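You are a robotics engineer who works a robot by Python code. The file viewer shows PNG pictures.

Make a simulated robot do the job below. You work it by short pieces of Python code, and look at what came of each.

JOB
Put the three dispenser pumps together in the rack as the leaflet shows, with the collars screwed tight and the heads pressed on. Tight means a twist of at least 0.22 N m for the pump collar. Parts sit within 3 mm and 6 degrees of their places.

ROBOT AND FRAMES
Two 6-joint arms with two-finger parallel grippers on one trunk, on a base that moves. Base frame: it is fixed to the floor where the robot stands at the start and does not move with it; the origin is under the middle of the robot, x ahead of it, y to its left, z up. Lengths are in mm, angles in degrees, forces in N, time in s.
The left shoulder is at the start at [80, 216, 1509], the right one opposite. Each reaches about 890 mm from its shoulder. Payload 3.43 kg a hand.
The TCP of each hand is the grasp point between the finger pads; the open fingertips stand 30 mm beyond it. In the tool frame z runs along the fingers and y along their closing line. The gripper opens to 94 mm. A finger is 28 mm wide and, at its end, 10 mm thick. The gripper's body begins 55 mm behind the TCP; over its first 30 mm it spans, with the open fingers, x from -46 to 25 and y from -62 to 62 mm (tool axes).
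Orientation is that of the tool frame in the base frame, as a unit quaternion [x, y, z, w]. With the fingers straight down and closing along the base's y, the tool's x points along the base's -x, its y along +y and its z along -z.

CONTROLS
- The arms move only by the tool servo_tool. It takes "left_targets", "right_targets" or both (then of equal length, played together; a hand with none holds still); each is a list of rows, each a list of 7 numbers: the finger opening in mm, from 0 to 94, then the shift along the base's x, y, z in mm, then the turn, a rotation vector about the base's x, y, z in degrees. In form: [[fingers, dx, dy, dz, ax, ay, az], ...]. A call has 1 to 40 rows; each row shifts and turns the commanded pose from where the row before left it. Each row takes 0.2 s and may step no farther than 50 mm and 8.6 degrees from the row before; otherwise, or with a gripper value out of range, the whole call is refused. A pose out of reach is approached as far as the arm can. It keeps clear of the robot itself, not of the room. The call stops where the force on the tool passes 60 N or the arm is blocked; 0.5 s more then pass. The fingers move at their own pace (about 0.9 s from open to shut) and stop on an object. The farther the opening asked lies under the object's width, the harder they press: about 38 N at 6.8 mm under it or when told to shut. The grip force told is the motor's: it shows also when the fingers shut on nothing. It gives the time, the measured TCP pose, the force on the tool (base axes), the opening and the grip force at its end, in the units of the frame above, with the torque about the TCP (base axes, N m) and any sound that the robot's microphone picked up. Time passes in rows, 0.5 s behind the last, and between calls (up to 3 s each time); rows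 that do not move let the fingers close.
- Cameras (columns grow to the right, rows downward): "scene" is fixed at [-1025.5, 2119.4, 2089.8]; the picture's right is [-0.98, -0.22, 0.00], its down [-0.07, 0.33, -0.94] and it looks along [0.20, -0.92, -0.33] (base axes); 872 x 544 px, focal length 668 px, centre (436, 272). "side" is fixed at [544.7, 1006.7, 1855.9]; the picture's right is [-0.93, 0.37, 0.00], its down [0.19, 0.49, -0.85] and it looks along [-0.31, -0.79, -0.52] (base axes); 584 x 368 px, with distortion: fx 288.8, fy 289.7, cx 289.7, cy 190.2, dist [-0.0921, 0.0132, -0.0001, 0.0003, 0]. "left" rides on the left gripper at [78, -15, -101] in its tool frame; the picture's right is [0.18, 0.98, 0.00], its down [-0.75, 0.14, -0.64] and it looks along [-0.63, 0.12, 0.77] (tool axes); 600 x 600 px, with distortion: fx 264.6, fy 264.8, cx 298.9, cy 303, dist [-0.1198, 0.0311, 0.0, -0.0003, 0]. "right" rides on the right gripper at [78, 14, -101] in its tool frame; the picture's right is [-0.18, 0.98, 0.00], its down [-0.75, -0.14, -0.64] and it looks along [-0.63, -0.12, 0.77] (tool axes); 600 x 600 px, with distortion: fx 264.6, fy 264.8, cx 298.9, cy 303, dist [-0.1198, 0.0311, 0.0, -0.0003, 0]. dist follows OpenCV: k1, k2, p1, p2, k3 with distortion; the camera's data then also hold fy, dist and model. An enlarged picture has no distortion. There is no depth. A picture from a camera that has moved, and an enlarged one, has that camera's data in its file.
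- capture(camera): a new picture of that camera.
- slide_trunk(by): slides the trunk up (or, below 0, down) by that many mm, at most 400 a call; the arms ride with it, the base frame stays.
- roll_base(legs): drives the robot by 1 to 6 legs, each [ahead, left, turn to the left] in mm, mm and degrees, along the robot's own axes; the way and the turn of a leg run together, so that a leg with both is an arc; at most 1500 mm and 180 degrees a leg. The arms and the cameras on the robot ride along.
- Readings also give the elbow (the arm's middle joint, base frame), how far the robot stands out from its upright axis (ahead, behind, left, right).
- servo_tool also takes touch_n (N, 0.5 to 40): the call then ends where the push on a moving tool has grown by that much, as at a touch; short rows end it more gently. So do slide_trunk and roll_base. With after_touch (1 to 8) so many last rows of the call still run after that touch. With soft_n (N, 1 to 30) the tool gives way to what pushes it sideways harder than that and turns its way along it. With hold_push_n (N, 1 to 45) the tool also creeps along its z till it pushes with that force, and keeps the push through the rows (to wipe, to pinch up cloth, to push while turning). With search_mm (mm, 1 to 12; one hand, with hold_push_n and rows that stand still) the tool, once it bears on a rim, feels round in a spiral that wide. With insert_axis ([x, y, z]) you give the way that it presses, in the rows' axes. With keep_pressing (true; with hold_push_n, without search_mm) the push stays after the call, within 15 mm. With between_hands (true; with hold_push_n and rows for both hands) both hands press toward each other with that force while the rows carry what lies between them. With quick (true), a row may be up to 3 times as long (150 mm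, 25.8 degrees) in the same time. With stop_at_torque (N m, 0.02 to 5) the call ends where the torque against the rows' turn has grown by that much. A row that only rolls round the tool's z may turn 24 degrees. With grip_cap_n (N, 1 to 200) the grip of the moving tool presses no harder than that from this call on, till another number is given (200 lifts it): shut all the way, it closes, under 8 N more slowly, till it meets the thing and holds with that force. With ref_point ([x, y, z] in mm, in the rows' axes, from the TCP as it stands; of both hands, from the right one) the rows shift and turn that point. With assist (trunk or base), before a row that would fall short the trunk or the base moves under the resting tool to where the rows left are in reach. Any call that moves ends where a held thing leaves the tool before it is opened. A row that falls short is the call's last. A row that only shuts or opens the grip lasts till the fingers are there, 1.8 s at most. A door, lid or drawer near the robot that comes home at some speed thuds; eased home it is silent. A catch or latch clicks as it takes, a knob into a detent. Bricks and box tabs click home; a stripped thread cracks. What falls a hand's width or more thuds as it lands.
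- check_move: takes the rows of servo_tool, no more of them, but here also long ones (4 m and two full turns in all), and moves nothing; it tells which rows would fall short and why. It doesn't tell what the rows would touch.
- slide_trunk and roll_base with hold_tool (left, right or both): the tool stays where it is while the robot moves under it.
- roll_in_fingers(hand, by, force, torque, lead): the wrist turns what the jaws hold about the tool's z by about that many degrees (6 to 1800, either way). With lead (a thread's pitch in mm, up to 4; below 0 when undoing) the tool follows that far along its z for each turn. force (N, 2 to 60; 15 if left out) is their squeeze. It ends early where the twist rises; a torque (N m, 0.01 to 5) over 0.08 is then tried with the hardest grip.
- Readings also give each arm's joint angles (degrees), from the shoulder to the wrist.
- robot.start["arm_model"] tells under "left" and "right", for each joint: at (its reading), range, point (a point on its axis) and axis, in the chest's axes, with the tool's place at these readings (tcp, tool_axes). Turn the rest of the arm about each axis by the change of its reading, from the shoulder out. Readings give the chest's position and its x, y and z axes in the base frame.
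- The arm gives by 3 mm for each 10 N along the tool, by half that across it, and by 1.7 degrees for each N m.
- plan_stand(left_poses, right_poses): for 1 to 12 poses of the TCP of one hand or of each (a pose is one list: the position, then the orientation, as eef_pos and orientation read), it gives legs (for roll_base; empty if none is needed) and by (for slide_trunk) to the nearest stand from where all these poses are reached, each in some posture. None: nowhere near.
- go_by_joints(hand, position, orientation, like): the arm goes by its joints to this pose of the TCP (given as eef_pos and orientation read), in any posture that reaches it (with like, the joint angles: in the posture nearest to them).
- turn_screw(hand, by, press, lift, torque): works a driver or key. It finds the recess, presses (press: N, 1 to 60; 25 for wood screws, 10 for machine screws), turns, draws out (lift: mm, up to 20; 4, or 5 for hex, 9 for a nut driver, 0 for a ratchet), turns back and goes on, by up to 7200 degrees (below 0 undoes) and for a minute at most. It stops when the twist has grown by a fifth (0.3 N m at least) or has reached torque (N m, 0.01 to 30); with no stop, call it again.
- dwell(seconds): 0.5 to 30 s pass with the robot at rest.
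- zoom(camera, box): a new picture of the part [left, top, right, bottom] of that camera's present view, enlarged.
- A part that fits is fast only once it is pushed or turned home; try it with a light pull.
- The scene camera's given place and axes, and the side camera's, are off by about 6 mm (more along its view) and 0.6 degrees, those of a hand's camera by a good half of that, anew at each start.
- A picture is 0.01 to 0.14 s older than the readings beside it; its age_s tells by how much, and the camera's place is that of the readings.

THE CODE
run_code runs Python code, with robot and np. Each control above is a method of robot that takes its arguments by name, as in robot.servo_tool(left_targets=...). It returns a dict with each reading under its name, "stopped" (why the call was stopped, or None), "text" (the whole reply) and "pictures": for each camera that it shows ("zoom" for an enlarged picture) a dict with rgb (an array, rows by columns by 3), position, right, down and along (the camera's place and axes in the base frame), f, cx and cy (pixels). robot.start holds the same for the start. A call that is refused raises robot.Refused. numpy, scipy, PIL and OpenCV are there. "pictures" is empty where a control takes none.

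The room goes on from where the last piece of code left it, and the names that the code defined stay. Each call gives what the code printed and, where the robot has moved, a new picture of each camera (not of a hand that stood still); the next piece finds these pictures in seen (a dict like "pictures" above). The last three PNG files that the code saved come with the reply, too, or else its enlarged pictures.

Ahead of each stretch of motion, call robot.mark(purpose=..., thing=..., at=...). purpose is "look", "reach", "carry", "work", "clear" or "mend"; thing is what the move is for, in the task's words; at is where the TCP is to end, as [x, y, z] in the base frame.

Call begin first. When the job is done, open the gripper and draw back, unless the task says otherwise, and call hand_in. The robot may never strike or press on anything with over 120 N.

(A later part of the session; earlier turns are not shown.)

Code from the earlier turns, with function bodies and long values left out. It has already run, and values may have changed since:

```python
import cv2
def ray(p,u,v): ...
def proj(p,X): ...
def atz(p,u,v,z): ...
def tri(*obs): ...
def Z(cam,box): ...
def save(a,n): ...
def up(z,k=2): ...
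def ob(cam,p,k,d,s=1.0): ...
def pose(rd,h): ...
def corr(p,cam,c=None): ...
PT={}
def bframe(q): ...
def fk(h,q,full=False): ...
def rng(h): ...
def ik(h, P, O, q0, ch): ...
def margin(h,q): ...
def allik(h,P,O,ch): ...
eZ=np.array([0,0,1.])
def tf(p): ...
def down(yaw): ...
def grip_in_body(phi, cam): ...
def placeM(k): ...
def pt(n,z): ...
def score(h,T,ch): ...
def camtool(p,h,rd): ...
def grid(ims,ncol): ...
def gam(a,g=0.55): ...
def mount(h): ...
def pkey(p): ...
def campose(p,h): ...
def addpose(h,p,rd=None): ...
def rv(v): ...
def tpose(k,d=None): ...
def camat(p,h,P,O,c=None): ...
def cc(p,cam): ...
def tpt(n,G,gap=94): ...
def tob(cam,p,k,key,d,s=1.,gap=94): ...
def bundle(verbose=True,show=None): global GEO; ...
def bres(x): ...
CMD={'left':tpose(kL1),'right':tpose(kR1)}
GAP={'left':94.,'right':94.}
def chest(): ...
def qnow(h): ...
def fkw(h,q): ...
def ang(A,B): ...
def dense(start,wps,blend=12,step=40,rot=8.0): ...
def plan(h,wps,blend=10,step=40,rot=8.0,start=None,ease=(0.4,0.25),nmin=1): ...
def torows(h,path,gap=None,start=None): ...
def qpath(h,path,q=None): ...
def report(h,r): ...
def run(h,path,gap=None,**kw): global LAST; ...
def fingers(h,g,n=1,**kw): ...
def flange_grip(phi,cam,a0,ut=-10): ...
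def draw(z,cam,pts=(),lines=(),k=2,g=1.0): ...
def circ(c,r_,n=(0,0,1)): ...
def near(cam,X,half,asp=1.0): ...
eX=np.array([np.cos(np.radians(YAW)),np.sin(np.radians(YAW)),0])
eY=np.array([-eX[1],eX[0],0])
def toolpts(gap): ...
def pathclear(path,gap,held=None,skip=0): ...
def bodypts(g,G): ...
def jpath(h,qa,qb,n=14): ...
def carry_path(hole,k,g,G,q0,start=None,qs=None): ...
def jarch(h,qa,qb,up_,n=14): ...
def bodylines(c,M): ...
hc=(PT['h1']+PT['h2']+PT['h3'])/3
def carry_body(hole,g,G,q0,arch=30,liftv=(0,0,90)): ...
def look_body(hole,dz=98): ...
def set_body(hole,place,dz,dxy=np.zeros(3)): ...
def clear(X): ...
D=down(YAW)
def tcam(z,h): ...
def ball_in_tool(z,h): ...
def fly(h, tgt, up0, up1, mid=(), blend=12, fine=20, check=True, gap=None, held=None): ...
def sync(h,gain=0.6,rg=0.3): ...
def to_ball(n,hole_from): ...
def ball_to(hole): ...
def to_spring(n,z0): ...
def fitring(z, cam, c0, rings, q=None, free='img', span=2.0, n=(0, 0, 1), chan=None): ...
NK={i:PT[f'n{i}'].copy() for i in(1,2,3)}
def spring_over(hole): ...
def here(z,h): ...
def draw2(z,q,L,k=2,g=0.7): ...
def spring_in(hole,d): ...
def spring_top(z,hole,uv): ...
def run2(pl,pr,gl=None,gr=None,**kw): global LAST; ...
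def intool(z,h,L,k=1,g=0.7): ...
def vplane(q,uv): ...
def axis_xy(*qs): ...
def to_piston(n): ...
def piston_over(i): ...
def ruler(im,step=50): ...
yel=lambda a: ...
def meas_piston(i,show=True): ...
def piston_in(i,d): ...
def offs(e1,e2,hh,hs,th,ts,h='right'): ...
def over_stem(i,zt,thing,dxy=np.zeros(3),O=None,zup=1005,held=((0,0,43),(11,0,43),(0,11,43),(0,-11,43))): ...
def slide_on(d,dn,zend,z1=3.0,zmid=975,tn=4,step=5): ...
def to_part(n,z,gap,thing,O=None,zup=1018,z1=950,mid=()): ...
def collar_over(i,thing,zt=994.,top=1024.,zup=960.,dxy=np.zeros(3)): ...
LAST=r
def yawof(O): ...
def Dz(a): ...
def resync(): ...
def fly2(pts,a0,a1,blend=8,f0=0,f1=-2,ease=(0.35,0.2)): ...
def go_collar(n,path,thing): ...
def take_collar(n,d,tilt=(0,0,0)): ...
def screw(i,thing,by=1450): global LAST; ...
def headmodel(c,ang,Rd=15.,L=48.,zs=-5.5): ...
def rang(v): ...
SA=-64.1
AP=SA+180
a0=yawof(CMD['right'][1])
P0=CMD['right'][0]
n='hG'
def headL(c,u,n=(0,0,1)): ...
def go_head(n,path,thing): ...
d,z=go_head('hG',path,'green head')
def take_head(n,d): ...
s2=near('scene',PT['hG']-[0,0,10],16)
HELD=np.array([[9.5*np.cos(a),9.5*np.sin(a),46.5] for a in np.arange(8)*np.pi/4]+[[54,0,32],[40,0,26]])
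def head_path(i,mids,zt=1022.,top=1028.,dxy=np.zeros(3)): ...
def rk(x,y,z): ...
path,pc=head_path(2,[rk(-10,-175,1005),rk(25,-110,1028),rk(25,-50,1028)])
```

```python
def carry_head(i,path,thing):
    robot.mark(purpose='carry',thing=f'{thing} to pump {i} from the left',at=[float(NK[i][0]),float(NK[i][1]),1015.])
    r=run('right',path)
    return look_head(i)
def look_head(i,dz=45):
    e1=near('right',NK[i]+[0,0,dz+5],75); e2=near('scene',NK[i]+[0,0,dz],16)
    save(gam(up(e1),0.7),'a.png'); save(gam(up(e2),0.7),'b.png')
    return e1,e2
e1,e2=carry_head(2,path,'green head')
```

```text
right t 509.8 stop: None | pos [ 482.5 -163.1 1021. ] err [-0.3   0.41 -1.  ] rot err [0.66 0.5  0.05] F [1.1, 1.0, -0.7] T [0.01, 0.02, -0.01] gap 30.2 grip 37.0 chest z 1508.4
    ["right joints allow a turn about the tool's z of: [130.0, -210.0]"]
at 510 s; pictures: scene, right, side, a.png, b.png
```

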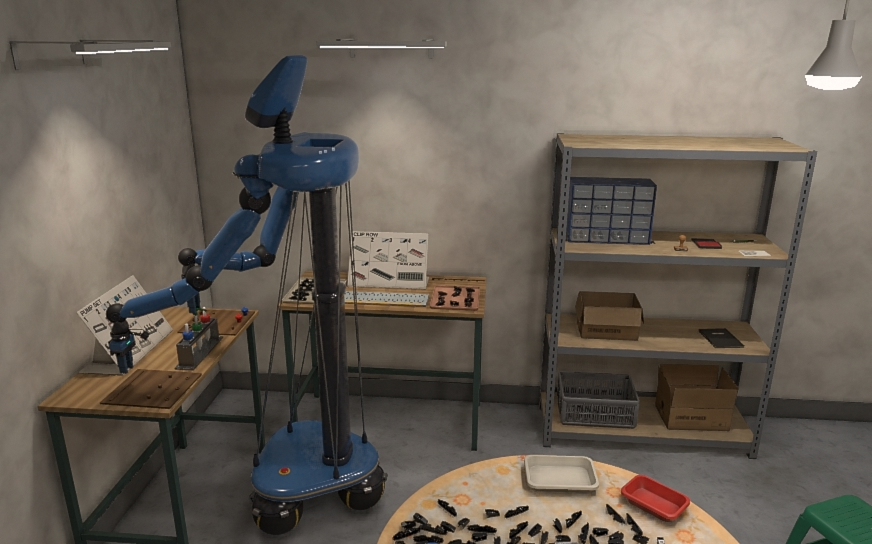

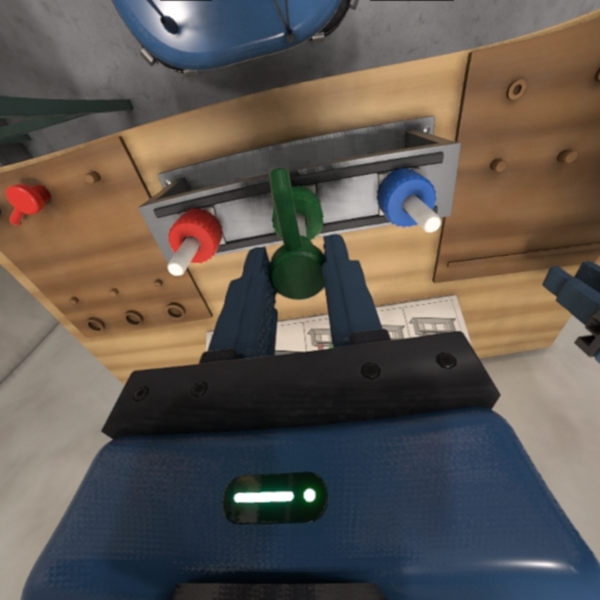

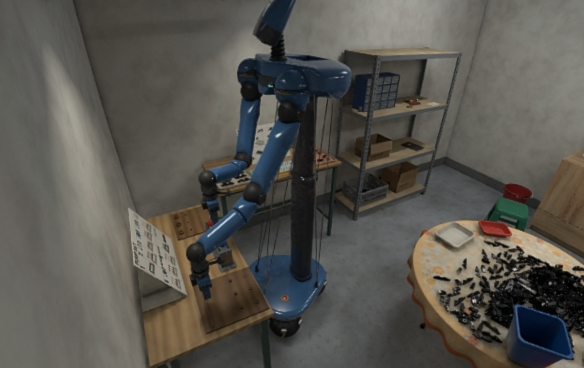

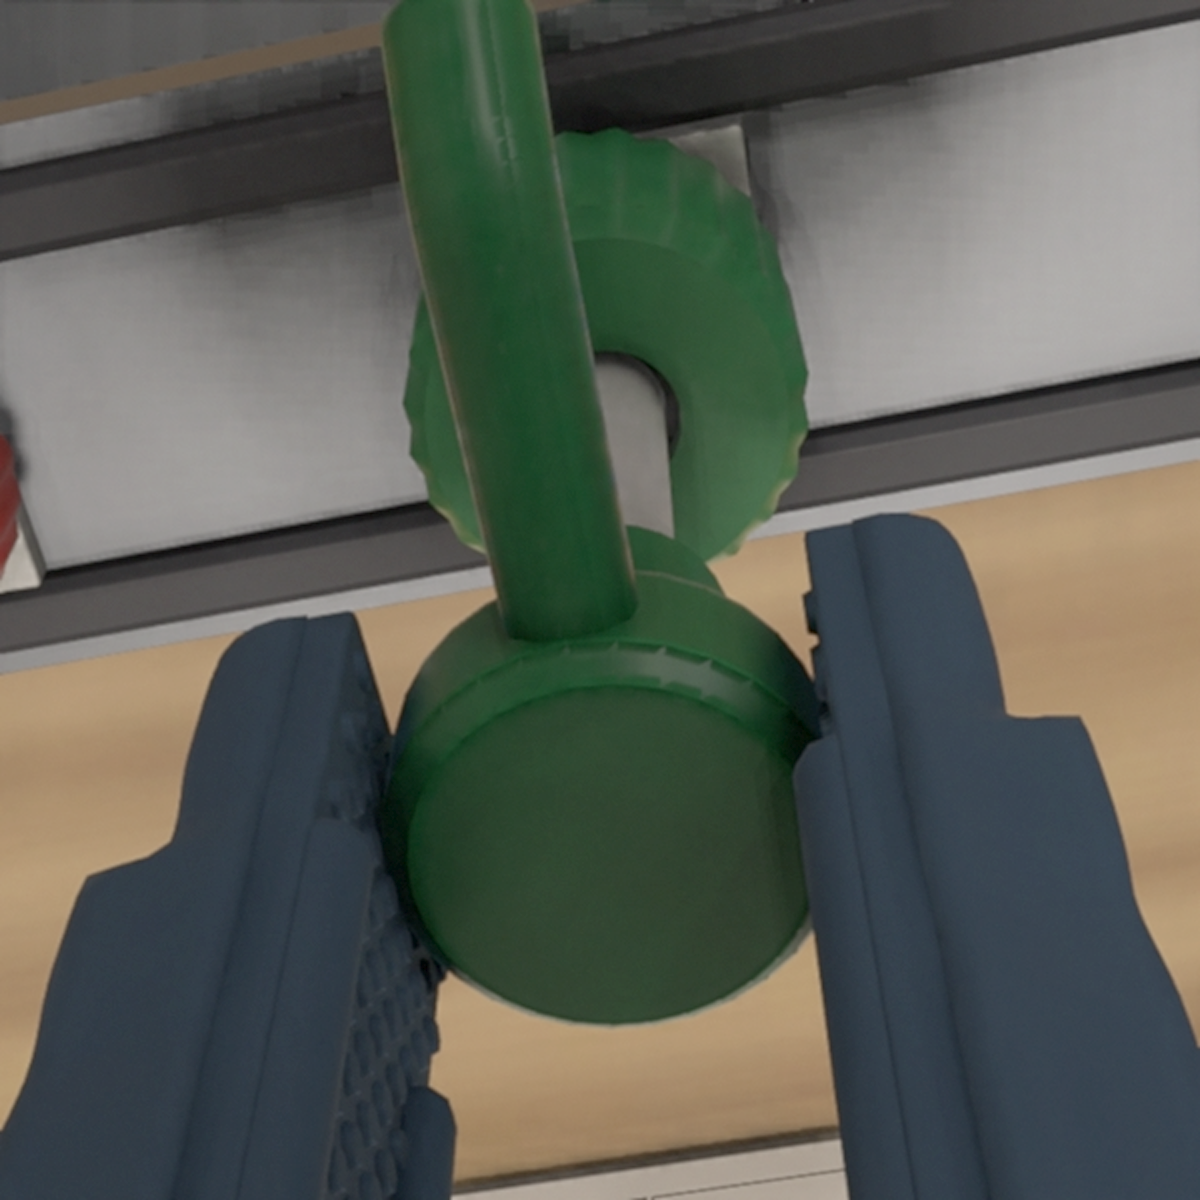

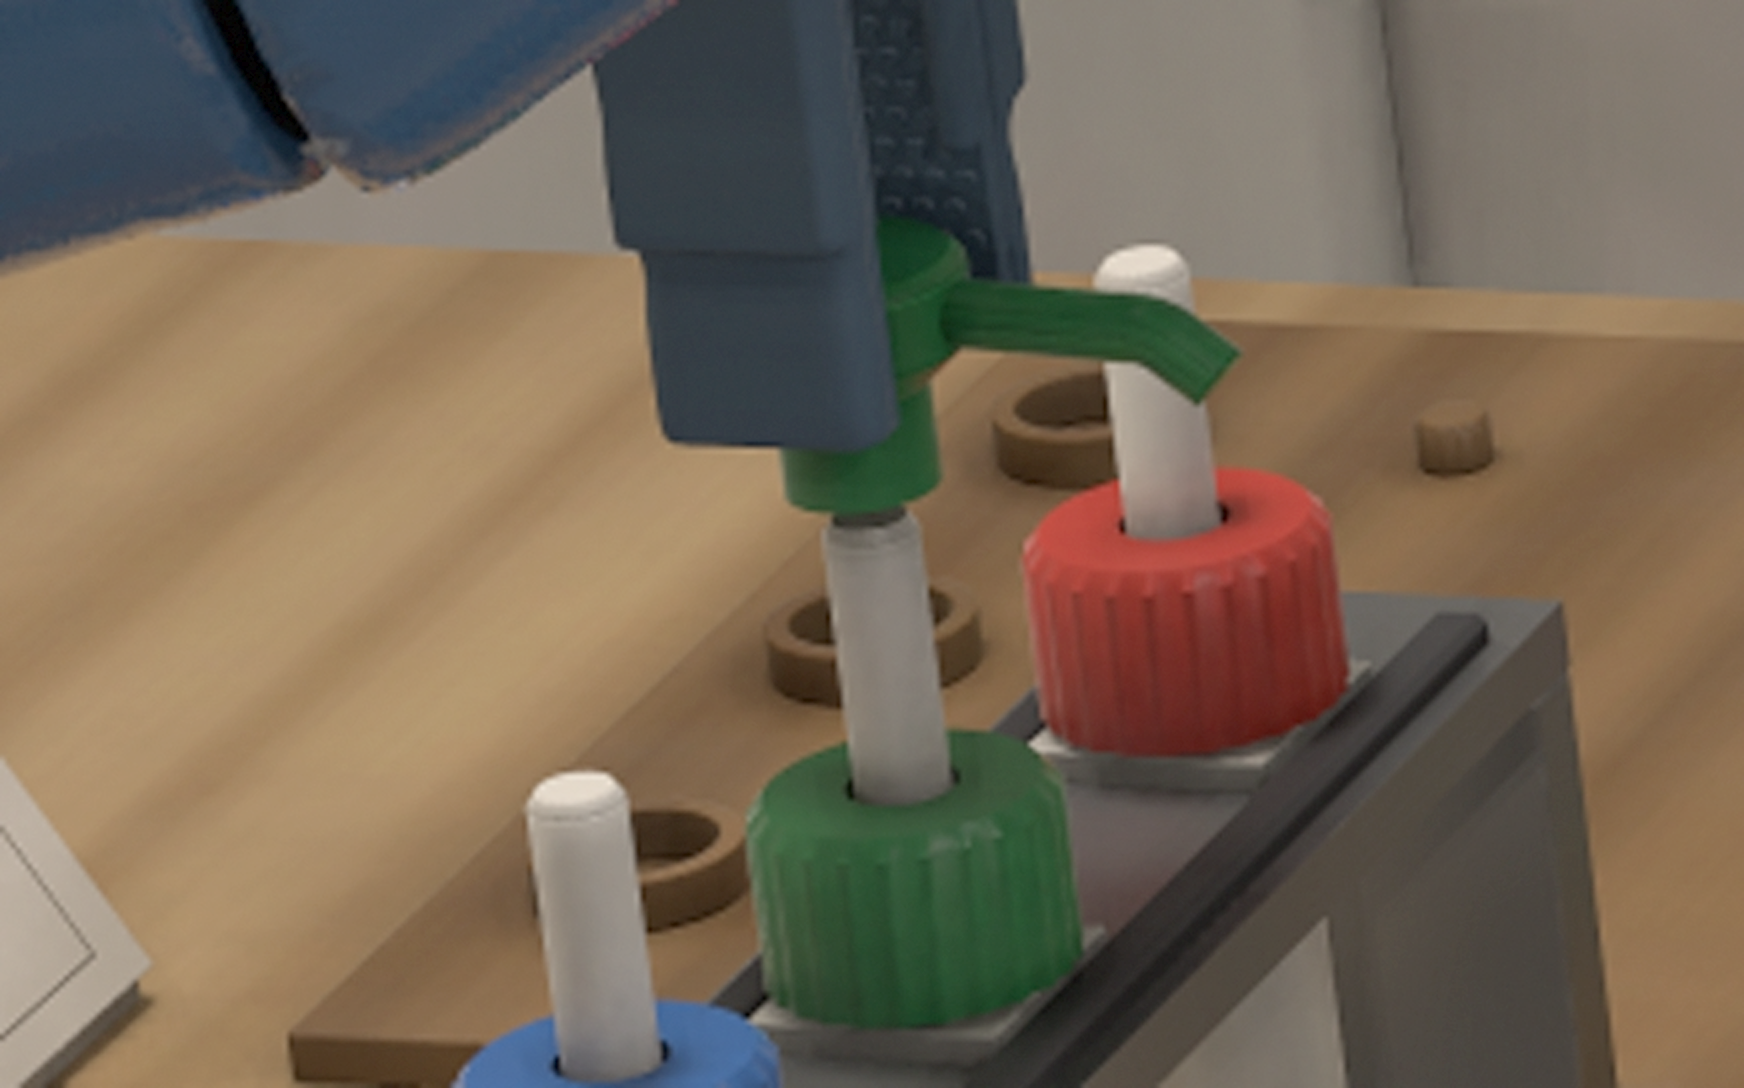

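```python
def head_fit(i,e1):
    qt=tcam(e1,'right'); qw=cc(e1,'right')
    ct,_,s1=fitring(e1,'right',np.array([0,0,14.]),[(13.5,0,0),(16,2,0)],q=qt,span=1.5)
    cw,_,s2=fitring(e1,'right',np.r_[NK[i][:2],933.8],[(17.3,0,0),(7.05,0,1)],q=qw,span=2.5)
    print('disc in tool',ct,s1,'collar',cw,s2)
    im=draw2(e1,qt,[circ(ct,13.5),circ(ct+[0,0,2],16),circ(ct+[0,0,32],9.6)])
    for l in [circ(cw,17.3),circ(cw,7.05),circ(cw+[0,0,15],6),circ(cw+[0,0,20],6)]: cv2.polylines(im,[np.round((proj(qw,l)*2-0.5)*16).astype(np.int32)],False,(255,255,0),1,cv2.LINE_AA,4)
    save(im,'a.png'); return ct,cw,qt,qw
ct,cw,qt,qw=head_fit(2,e1)
sync('right',0,0)
uh=proj(qt,ct+[0,0,32])[0]*2; us=proj(qw,cw+[0,0,37])[0]*2; print(uh,us)
d=offs(e1,e2,uh,(863.5,485),us,(873,545))
```

```text
disc in tool [-0.66 -0.37 14.  ] 0.44137063972797785 collar [ 482.57 -162.43  933.8 ] 0.18448760503214007
   sync [-0.05  0.37 -0.81] [ 0.66  0.46 -0.01]
[608.1  639.84] [613.22 603.89]
[ 482.38 -162.92] [ 481.78 -162.4 ] [-0.6   0.52]
at 510 s; pictures: a.png
```

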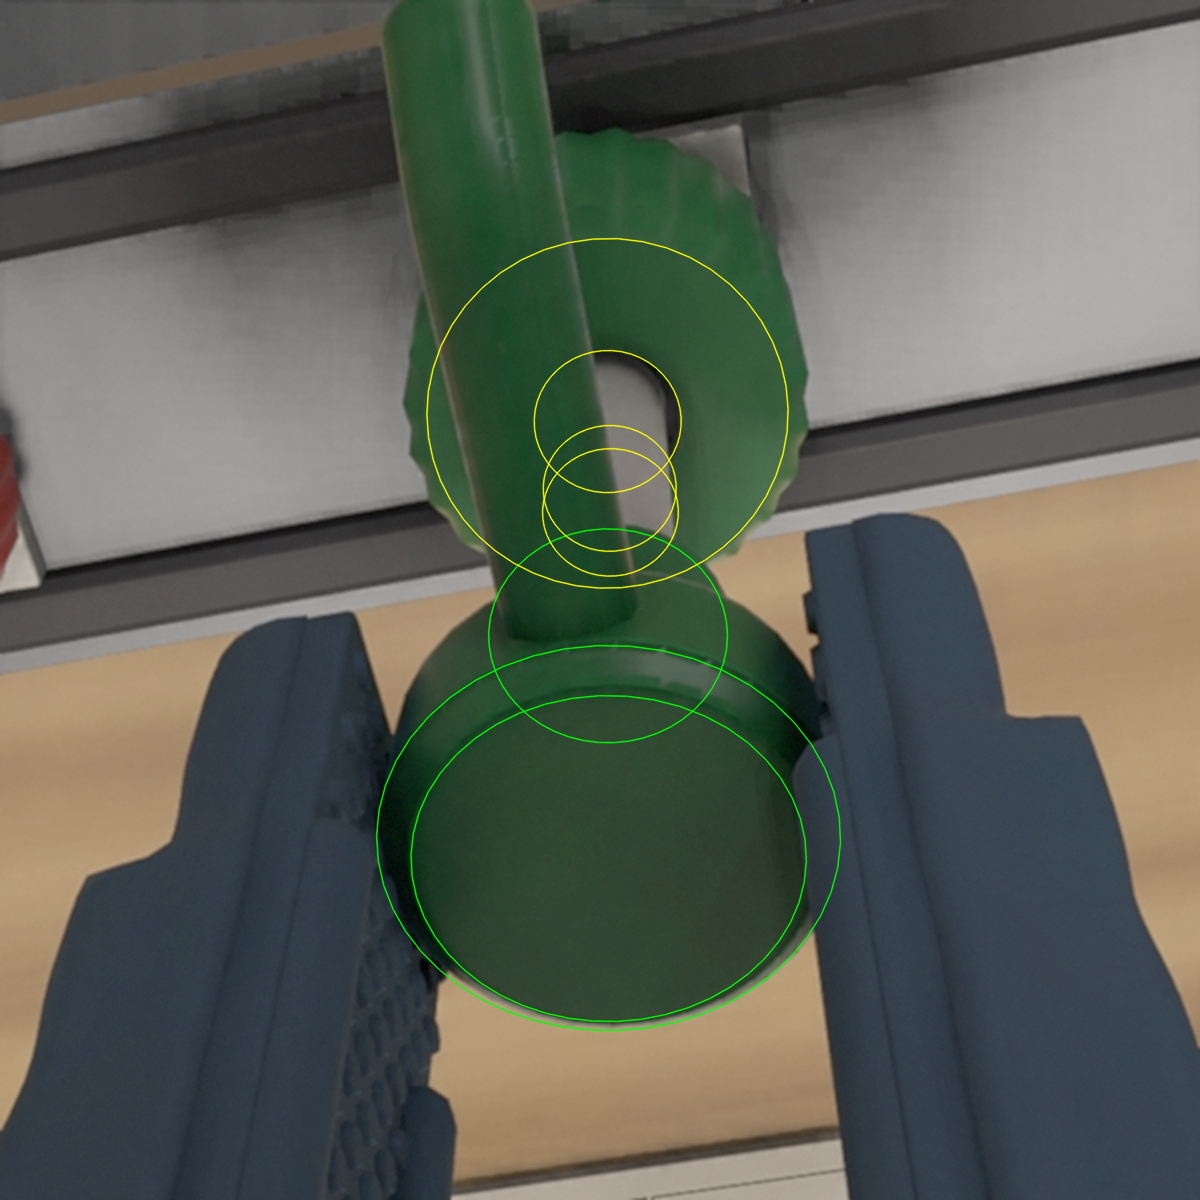

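```python
d=offs(e1,e2,(609,640),(863.5,485),(607,600),(873,545))
robot.mark(purpose='work',thing='press the green head on',at=[float(NK[2][0]),float(NK[2][1]),984.])
P,O=CMD['right']
r=run('right',plan('right',[(P+d-1.5*eZ,O),(np.r_[(P+d)[:2],985],O)],blend=0.5,step=4,ease=(0.5,0.5)),touch_n=8)
CMD['right']=(CMD['right'][0],D)
e1,e2=look_head(2,35)
```

```text
[ 482.33 -162.84] [ 482.12 -162.91] [-0.21 -0.07]
right t 511.6 stop: stopped in row 7 (right hand): the force on the tool changed by as much as was asked; the commanded pose now lies on the row's line, as far along as the tool got | pos [ 482.8 -163.5 1007.6] err [ 0.21  0.08 22.6 ] rot err [ 0.09  0.35 -0.07] F [-0.2, -0.5, -0.3] T [-0.03, -0.03, -0.02] gap 30.2 grip 37.2 chest z 1508.6
    ["right joints allow a turn about the tool's z of: [130.0, -210.0]", "stopped in row 7 (right hand): the force on the tool changed by as much as was asked; the commanded pose now lies on the row's line, as far along as the tool got"]
at 512 s; pictures: scene, right, side, a.png, b.png
```

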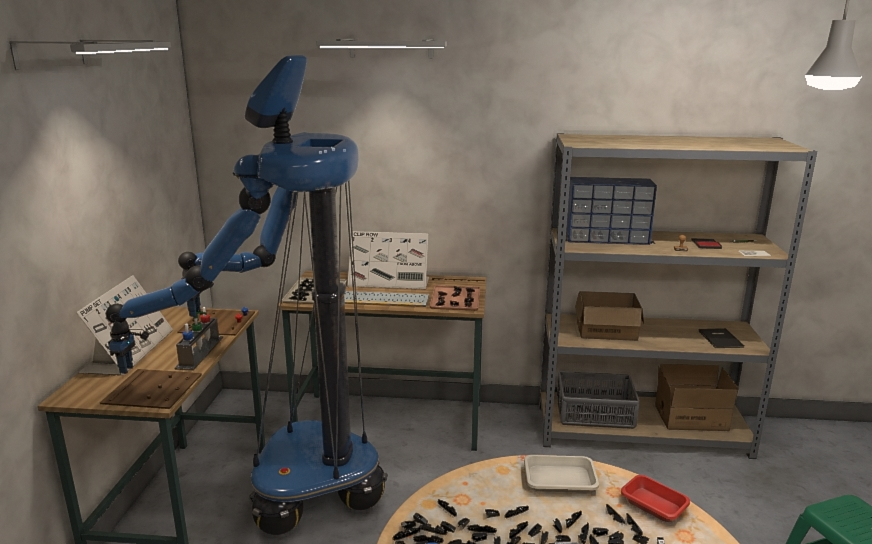

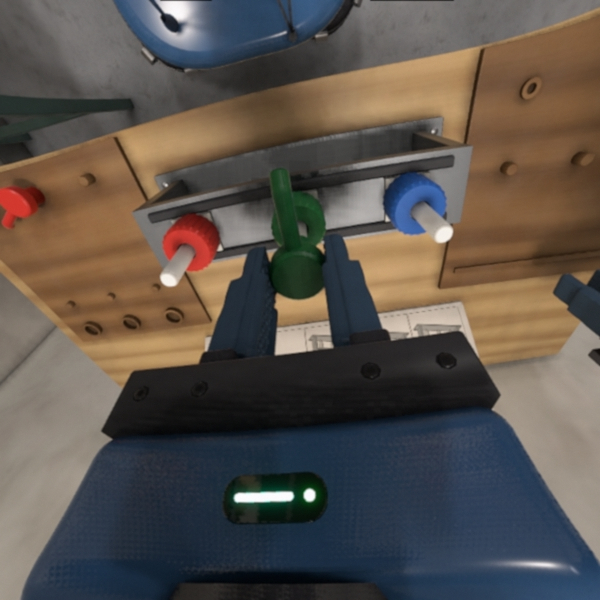

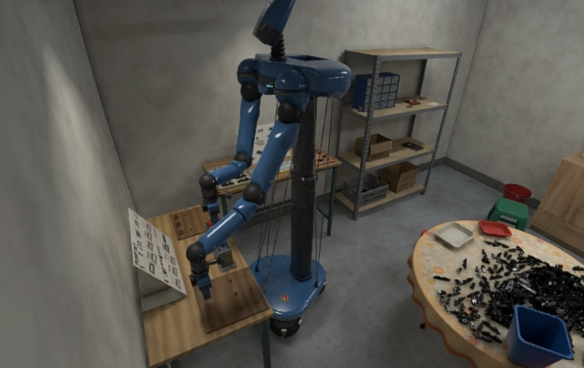

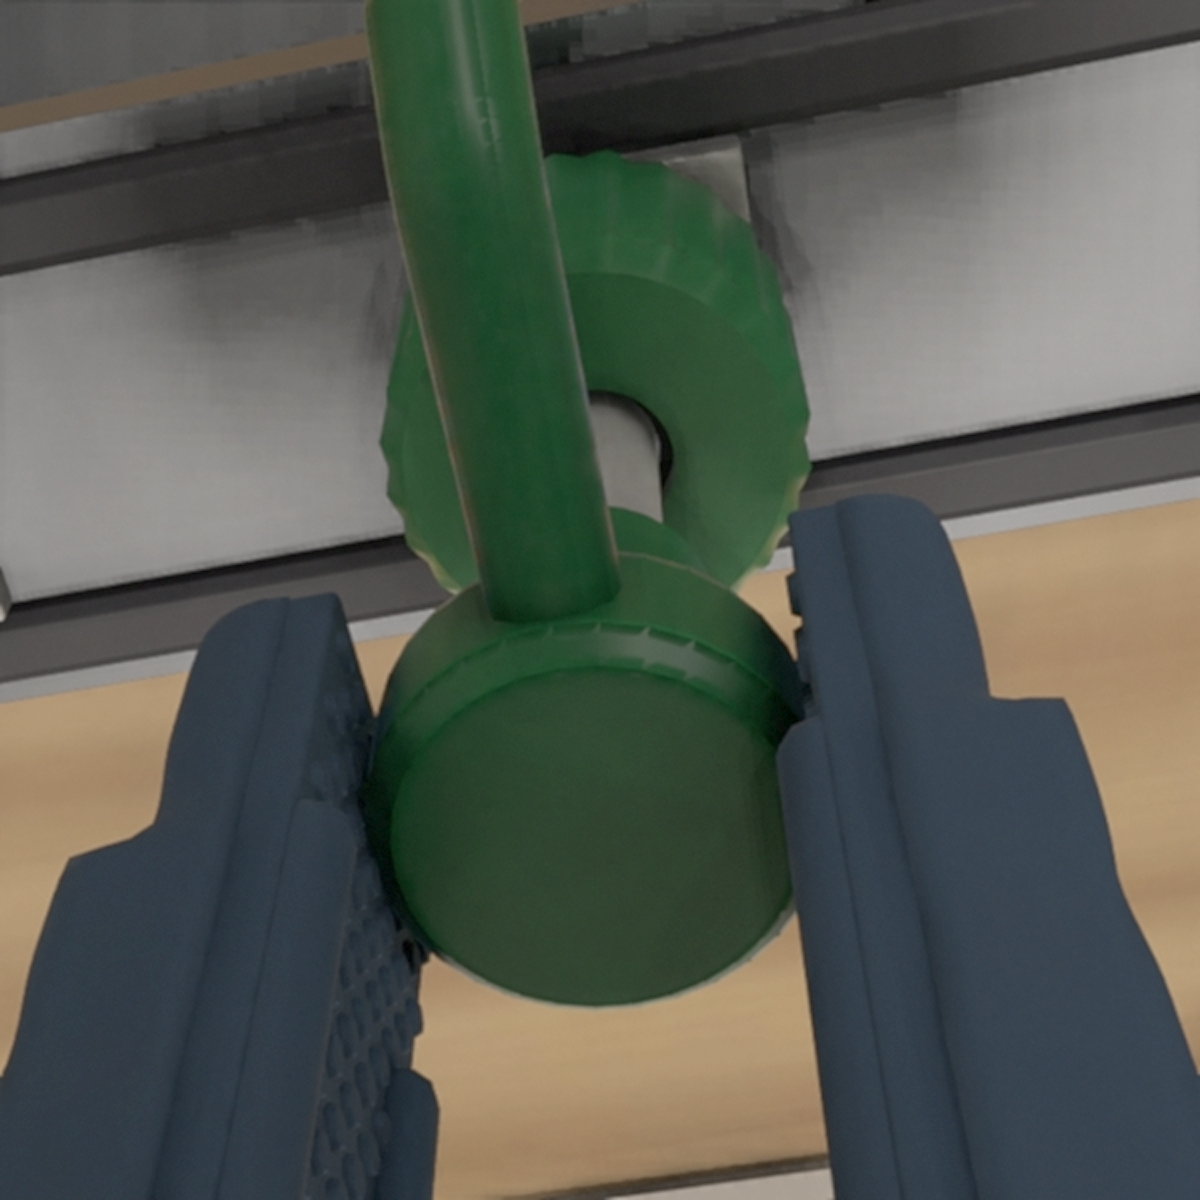

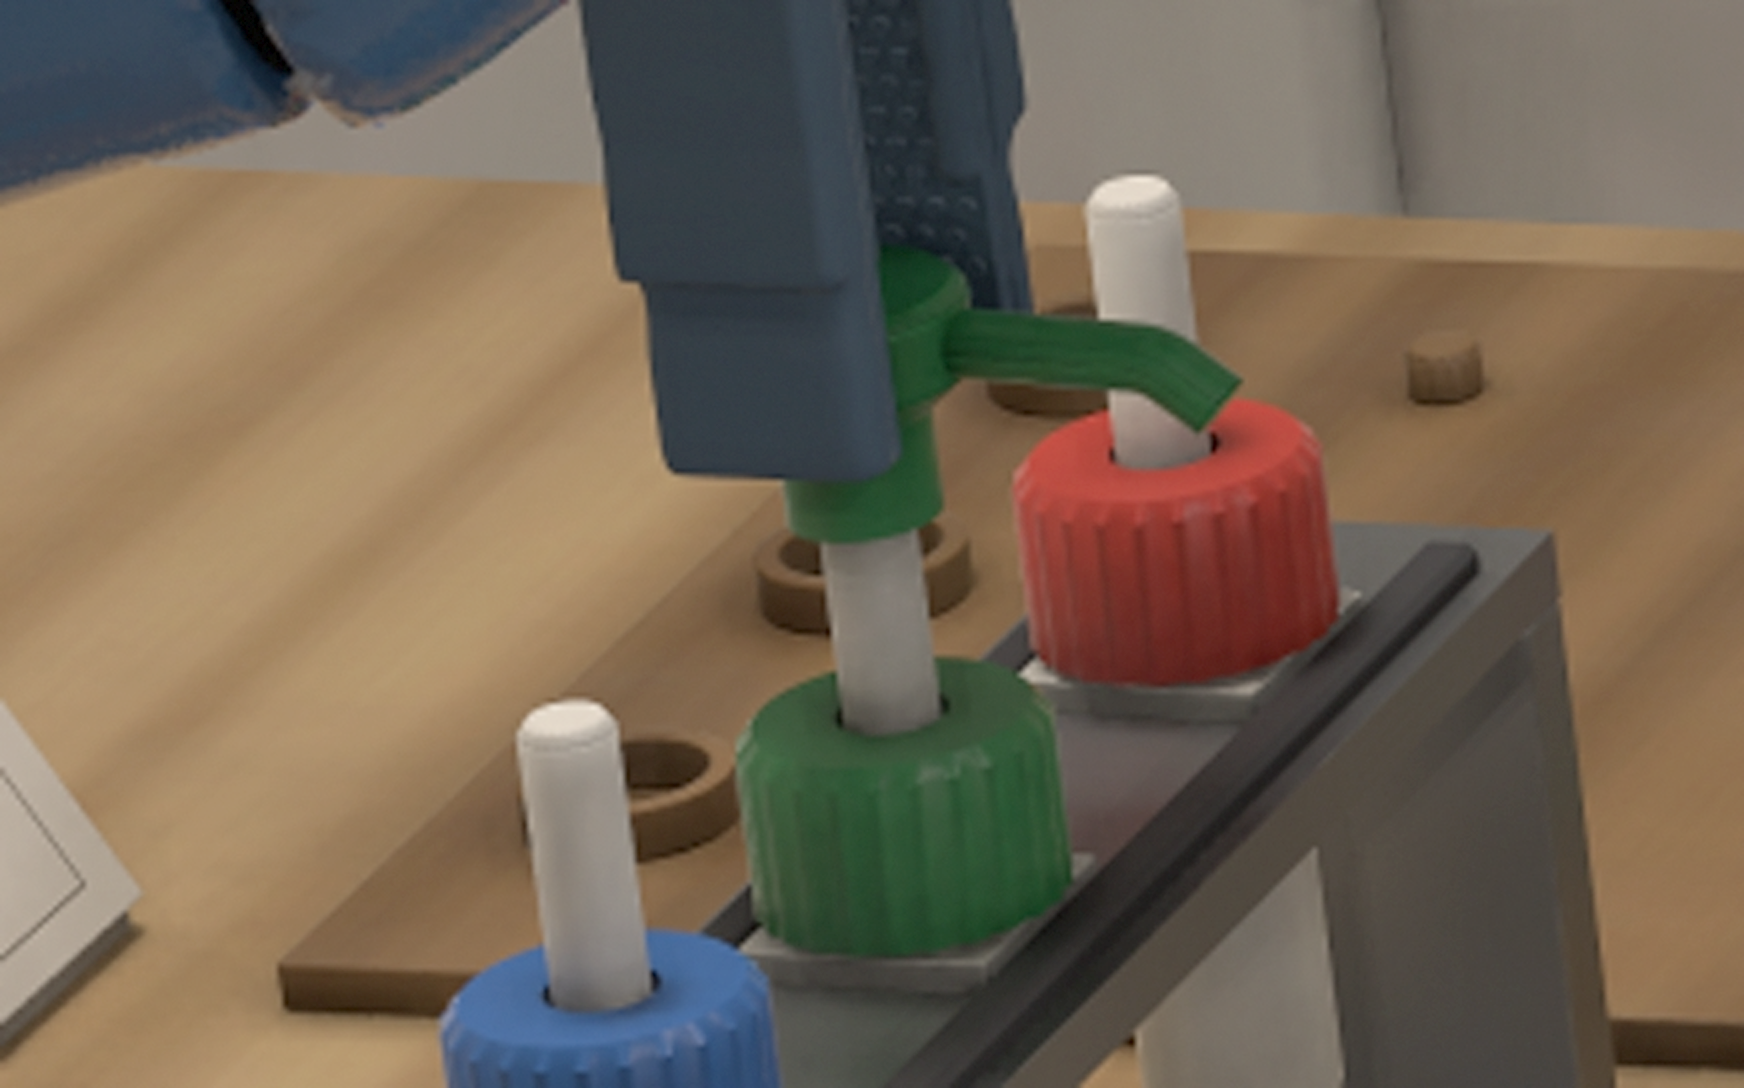

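```python
def press(f,n=8):
    global LAST
    r=robot.servo_tool(right_targets=[[GAP['right'],0,0,0,0,0,0]]*n,hold_push_n=f); LAST=r
    print('\n'.join(l for l in r['text'].split('\n') if not l.startswith(('left','chest','trunk','robot','stands'))))
    CMD['right']=(np.array(r['right_eef_pos'],float),D); return r
r=press(30)
e1,e2=look_head(2,35)
```

```text
time_s: 513.5
right_eef_pos: [482.0, -163.0, 1001.8]
right_orientation: [-0.061, 0.998, 0.002, 0.003]
right_ft_force: [-0.3, -3.1, 29.3]
right_mean force: [-0.27, -1.95, 21.26]
right_torque: [-0.16, 0.02, 0.0]
right_finger_gap: 30.2
right_grip_force: 37.6
right_joint angles: [-40.3, 17.1, 0.0, 85.4, 0.0, -102.1, 40.5]
right_elbow: [269.6, -396.2, 1173.7]
right joints allow a turn about the tool's z of: [130.0, -210.0]
heard: snap
at 513 s; pictures: scene, right, side, a.png, b.png
```

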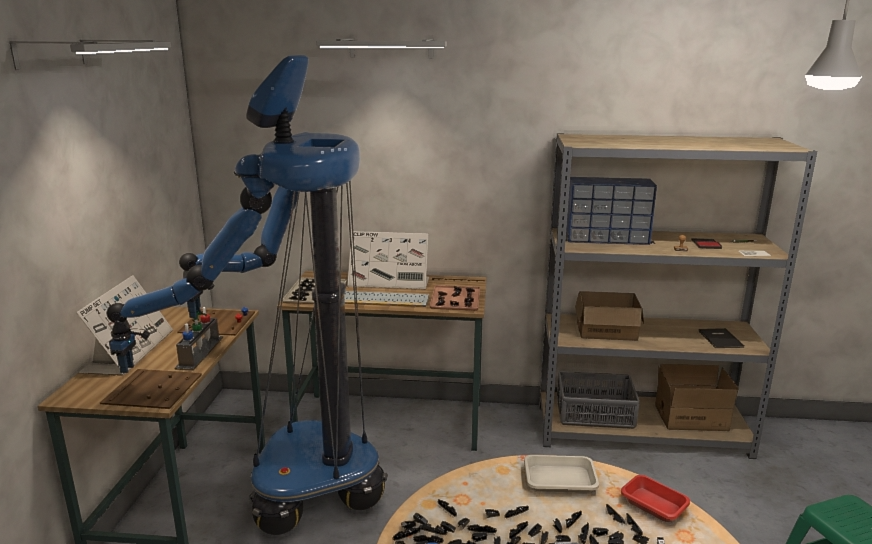

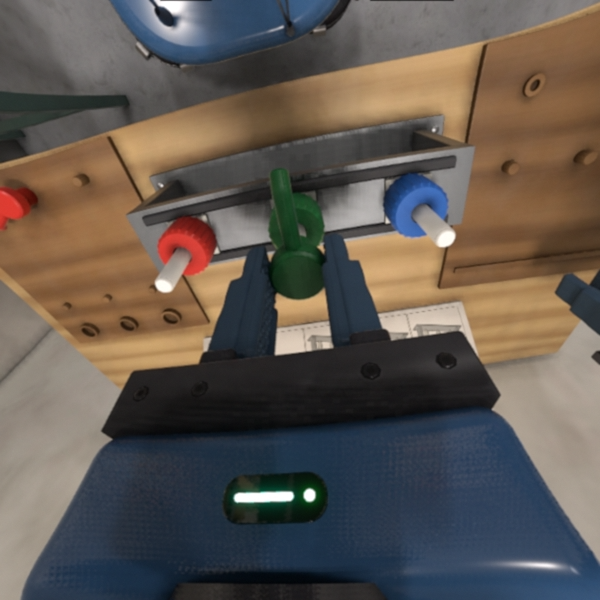

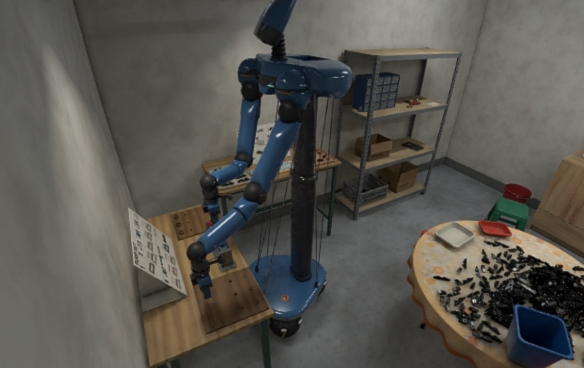

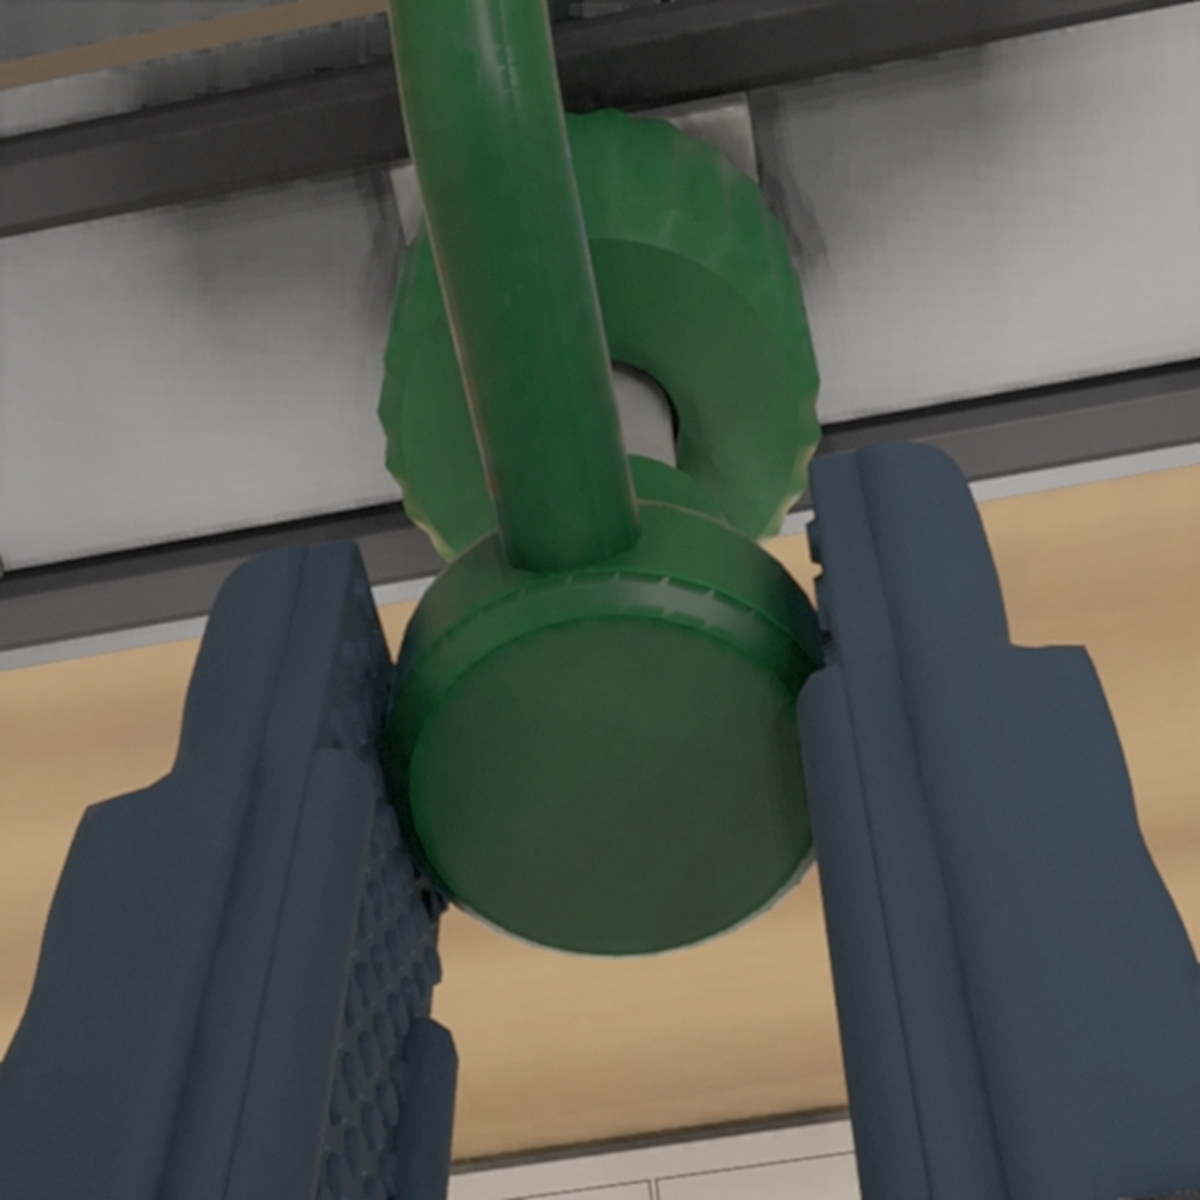

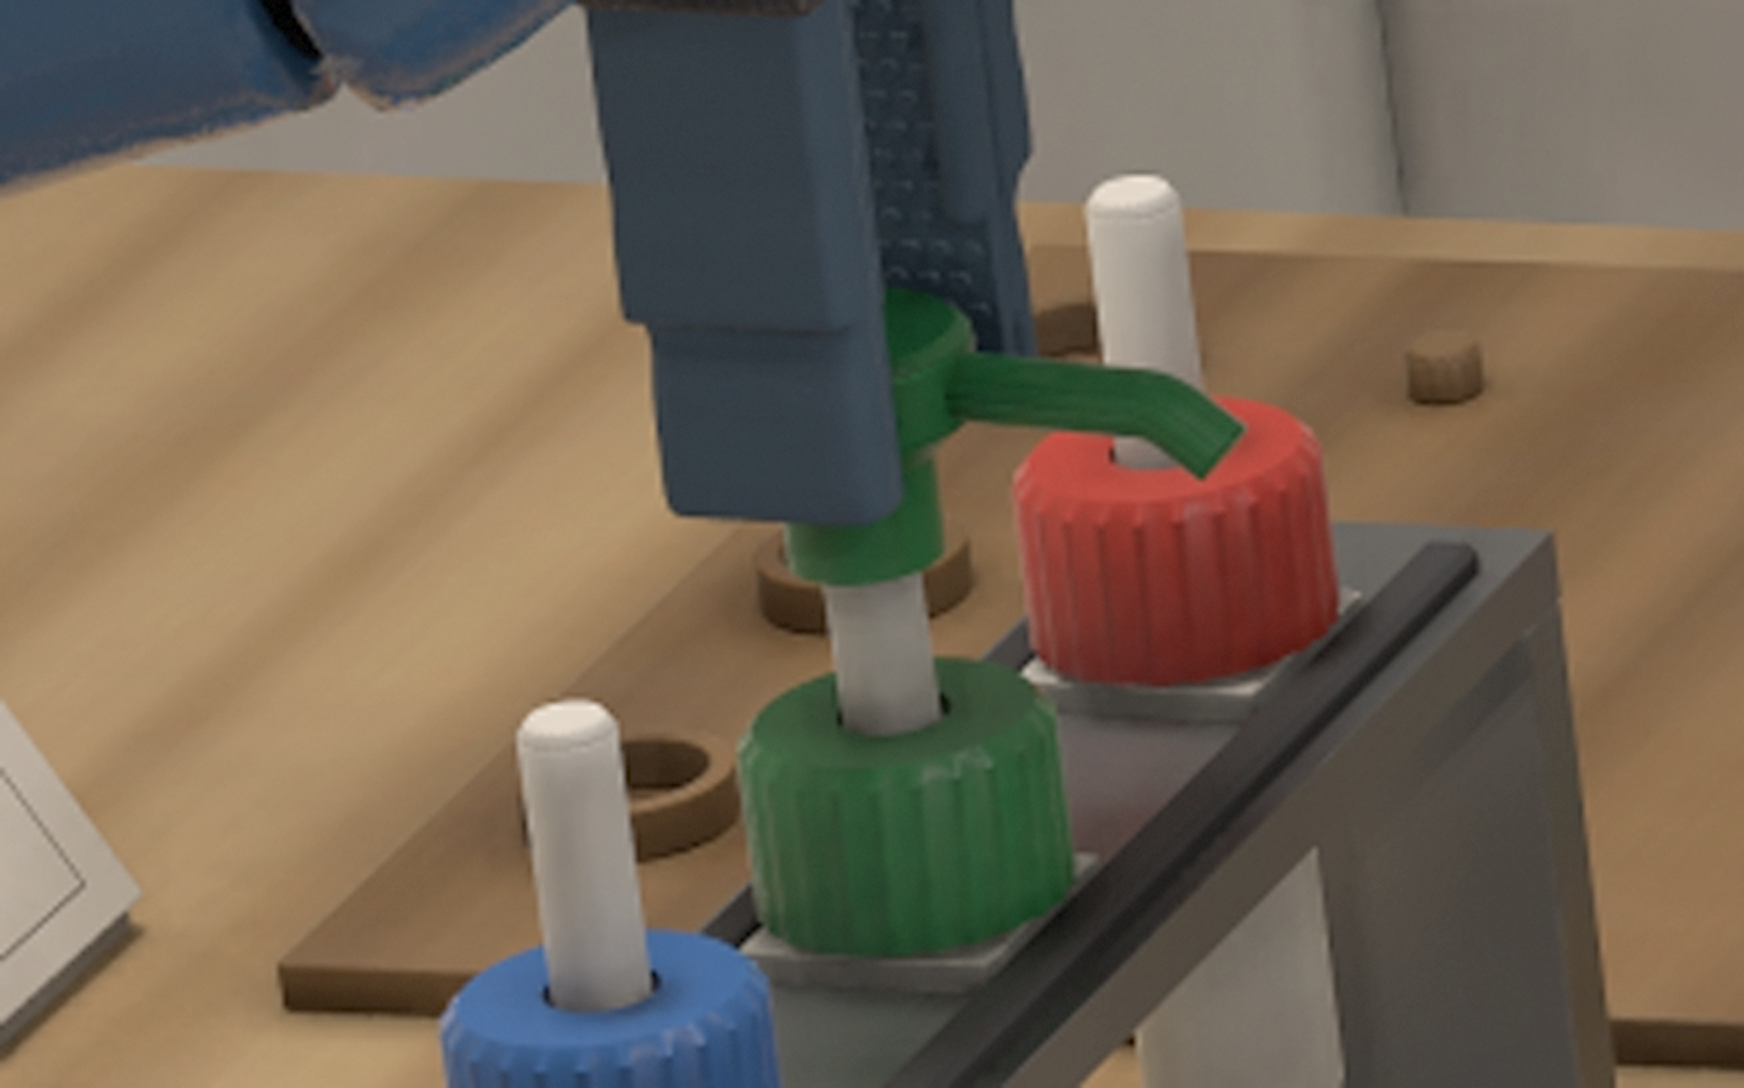

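```python
def pull(i,h=2.5):
    b=near('scene',NK[i]+[0,0,35],16)
    P,O=CMD['right']
    r=run('right',[(P+h/2*eZ,O),(P+h*eZ,O)],touch_n=5)
    CMD['right']=(CMD['right'][0],D)
    a=near('scene',NK[i]+[0,0,35],16)
    save(np.hstack([gam(up(b),0.7)[:,560:1300],gam(up(a),0.7)[:,560:1300]]),'a.png'); return P,b,a
Pseat,b,a=pull(2)
```

```text
right t 514.3 stop: stopped in row 2 (right hand): the force on the tool changed by as much as was asked; the commanded pose now lies on the row's line, as far along as the tool got | pos [ 482.8 -162.5 1003.1] err [ 0.8  0.5 -1.2] rot err [0.11 0.01 0.05] F [-0.2, -0.2, 2.2] T [-0.04, 0.03, -0.05] gap 30.2 grip 36.7 chest z 1508.0
    ["right joints allow a turn about the tool's z of: [130.0, -210.0]", "stopped in row 2 (right hand): the force on the tool changed by as much as was asked; the commanded pose now lies on the row's line, as far along as the tool got"]
at 514 s; pictures: scene, side, a.png
```

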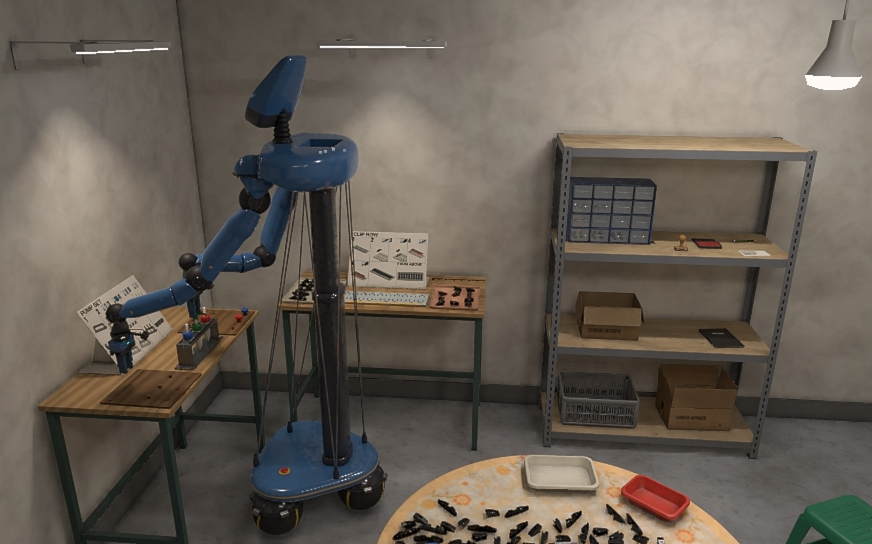

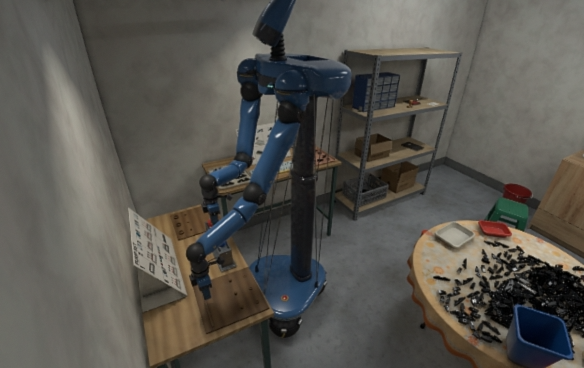

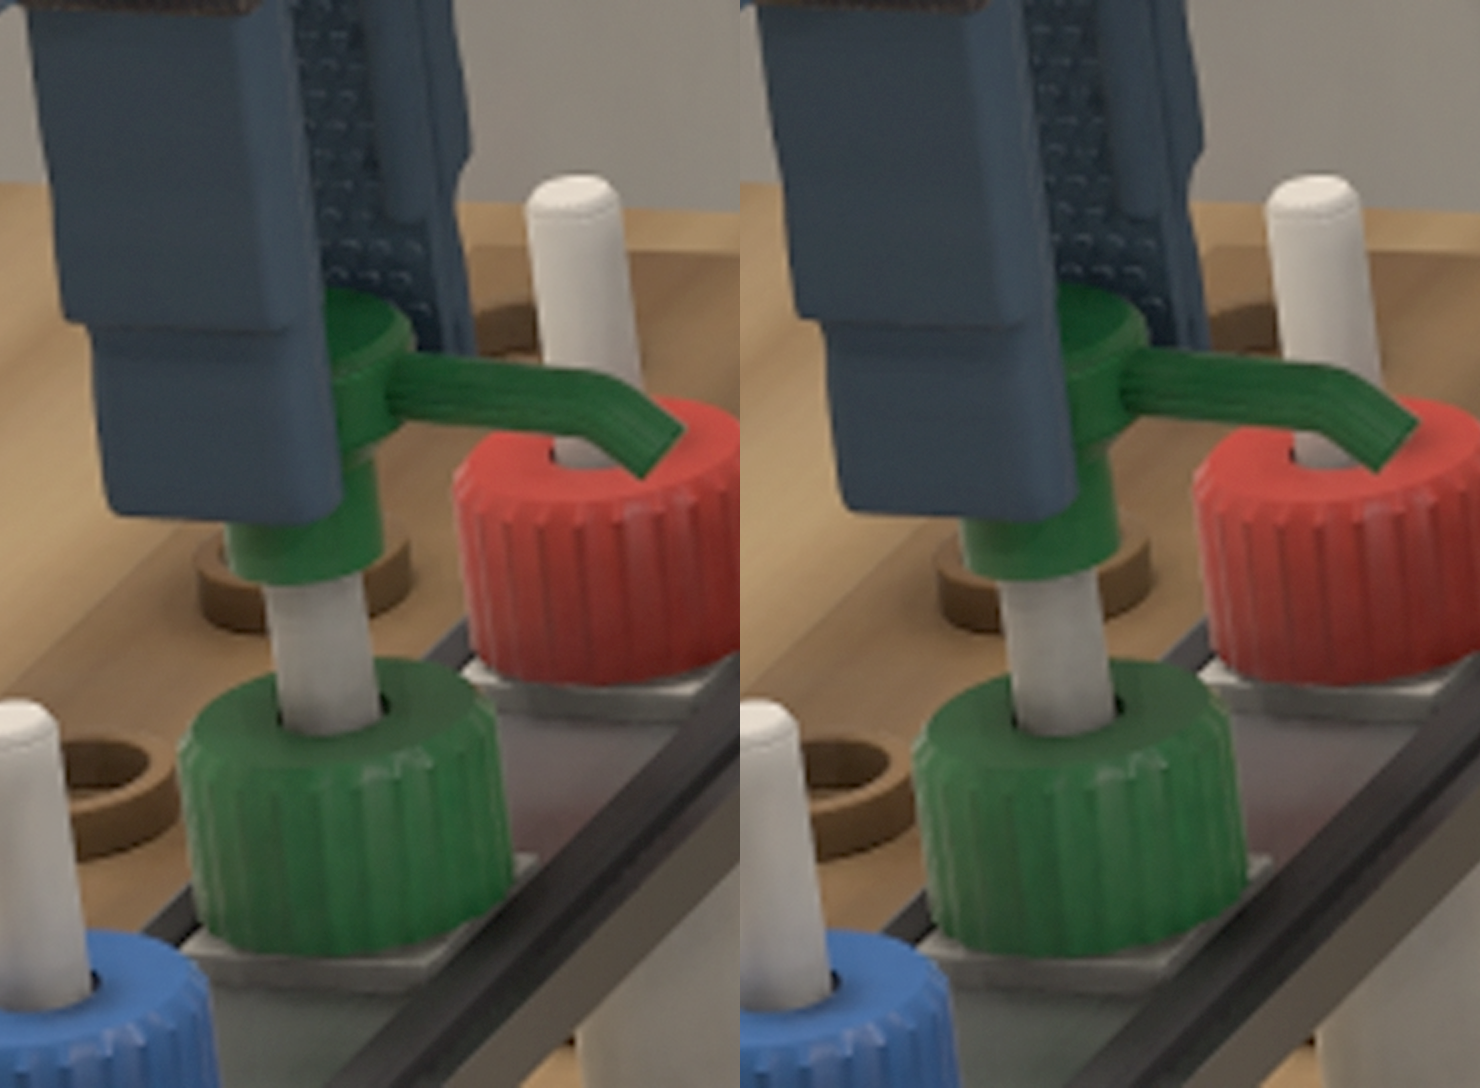

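```python
Pseat,b,a=pull(2,3.0)
```

```text
right t 515.2 stop: None | pos [ 483.2 -163.9 1005.9] err [ 0.4 -1.4 -0.2] rot err [0.09 0.46 0.05] F [-1.1, 0.1, -0.6] T [0.03, 0.0, 0.01] gap 30.2 grip 37.0 chest z 1507.2
    ["right joints allow a turn about the tool's z of: [130.0, -210.0]"]
at 515 s; pictures: scene, side, a.png
```

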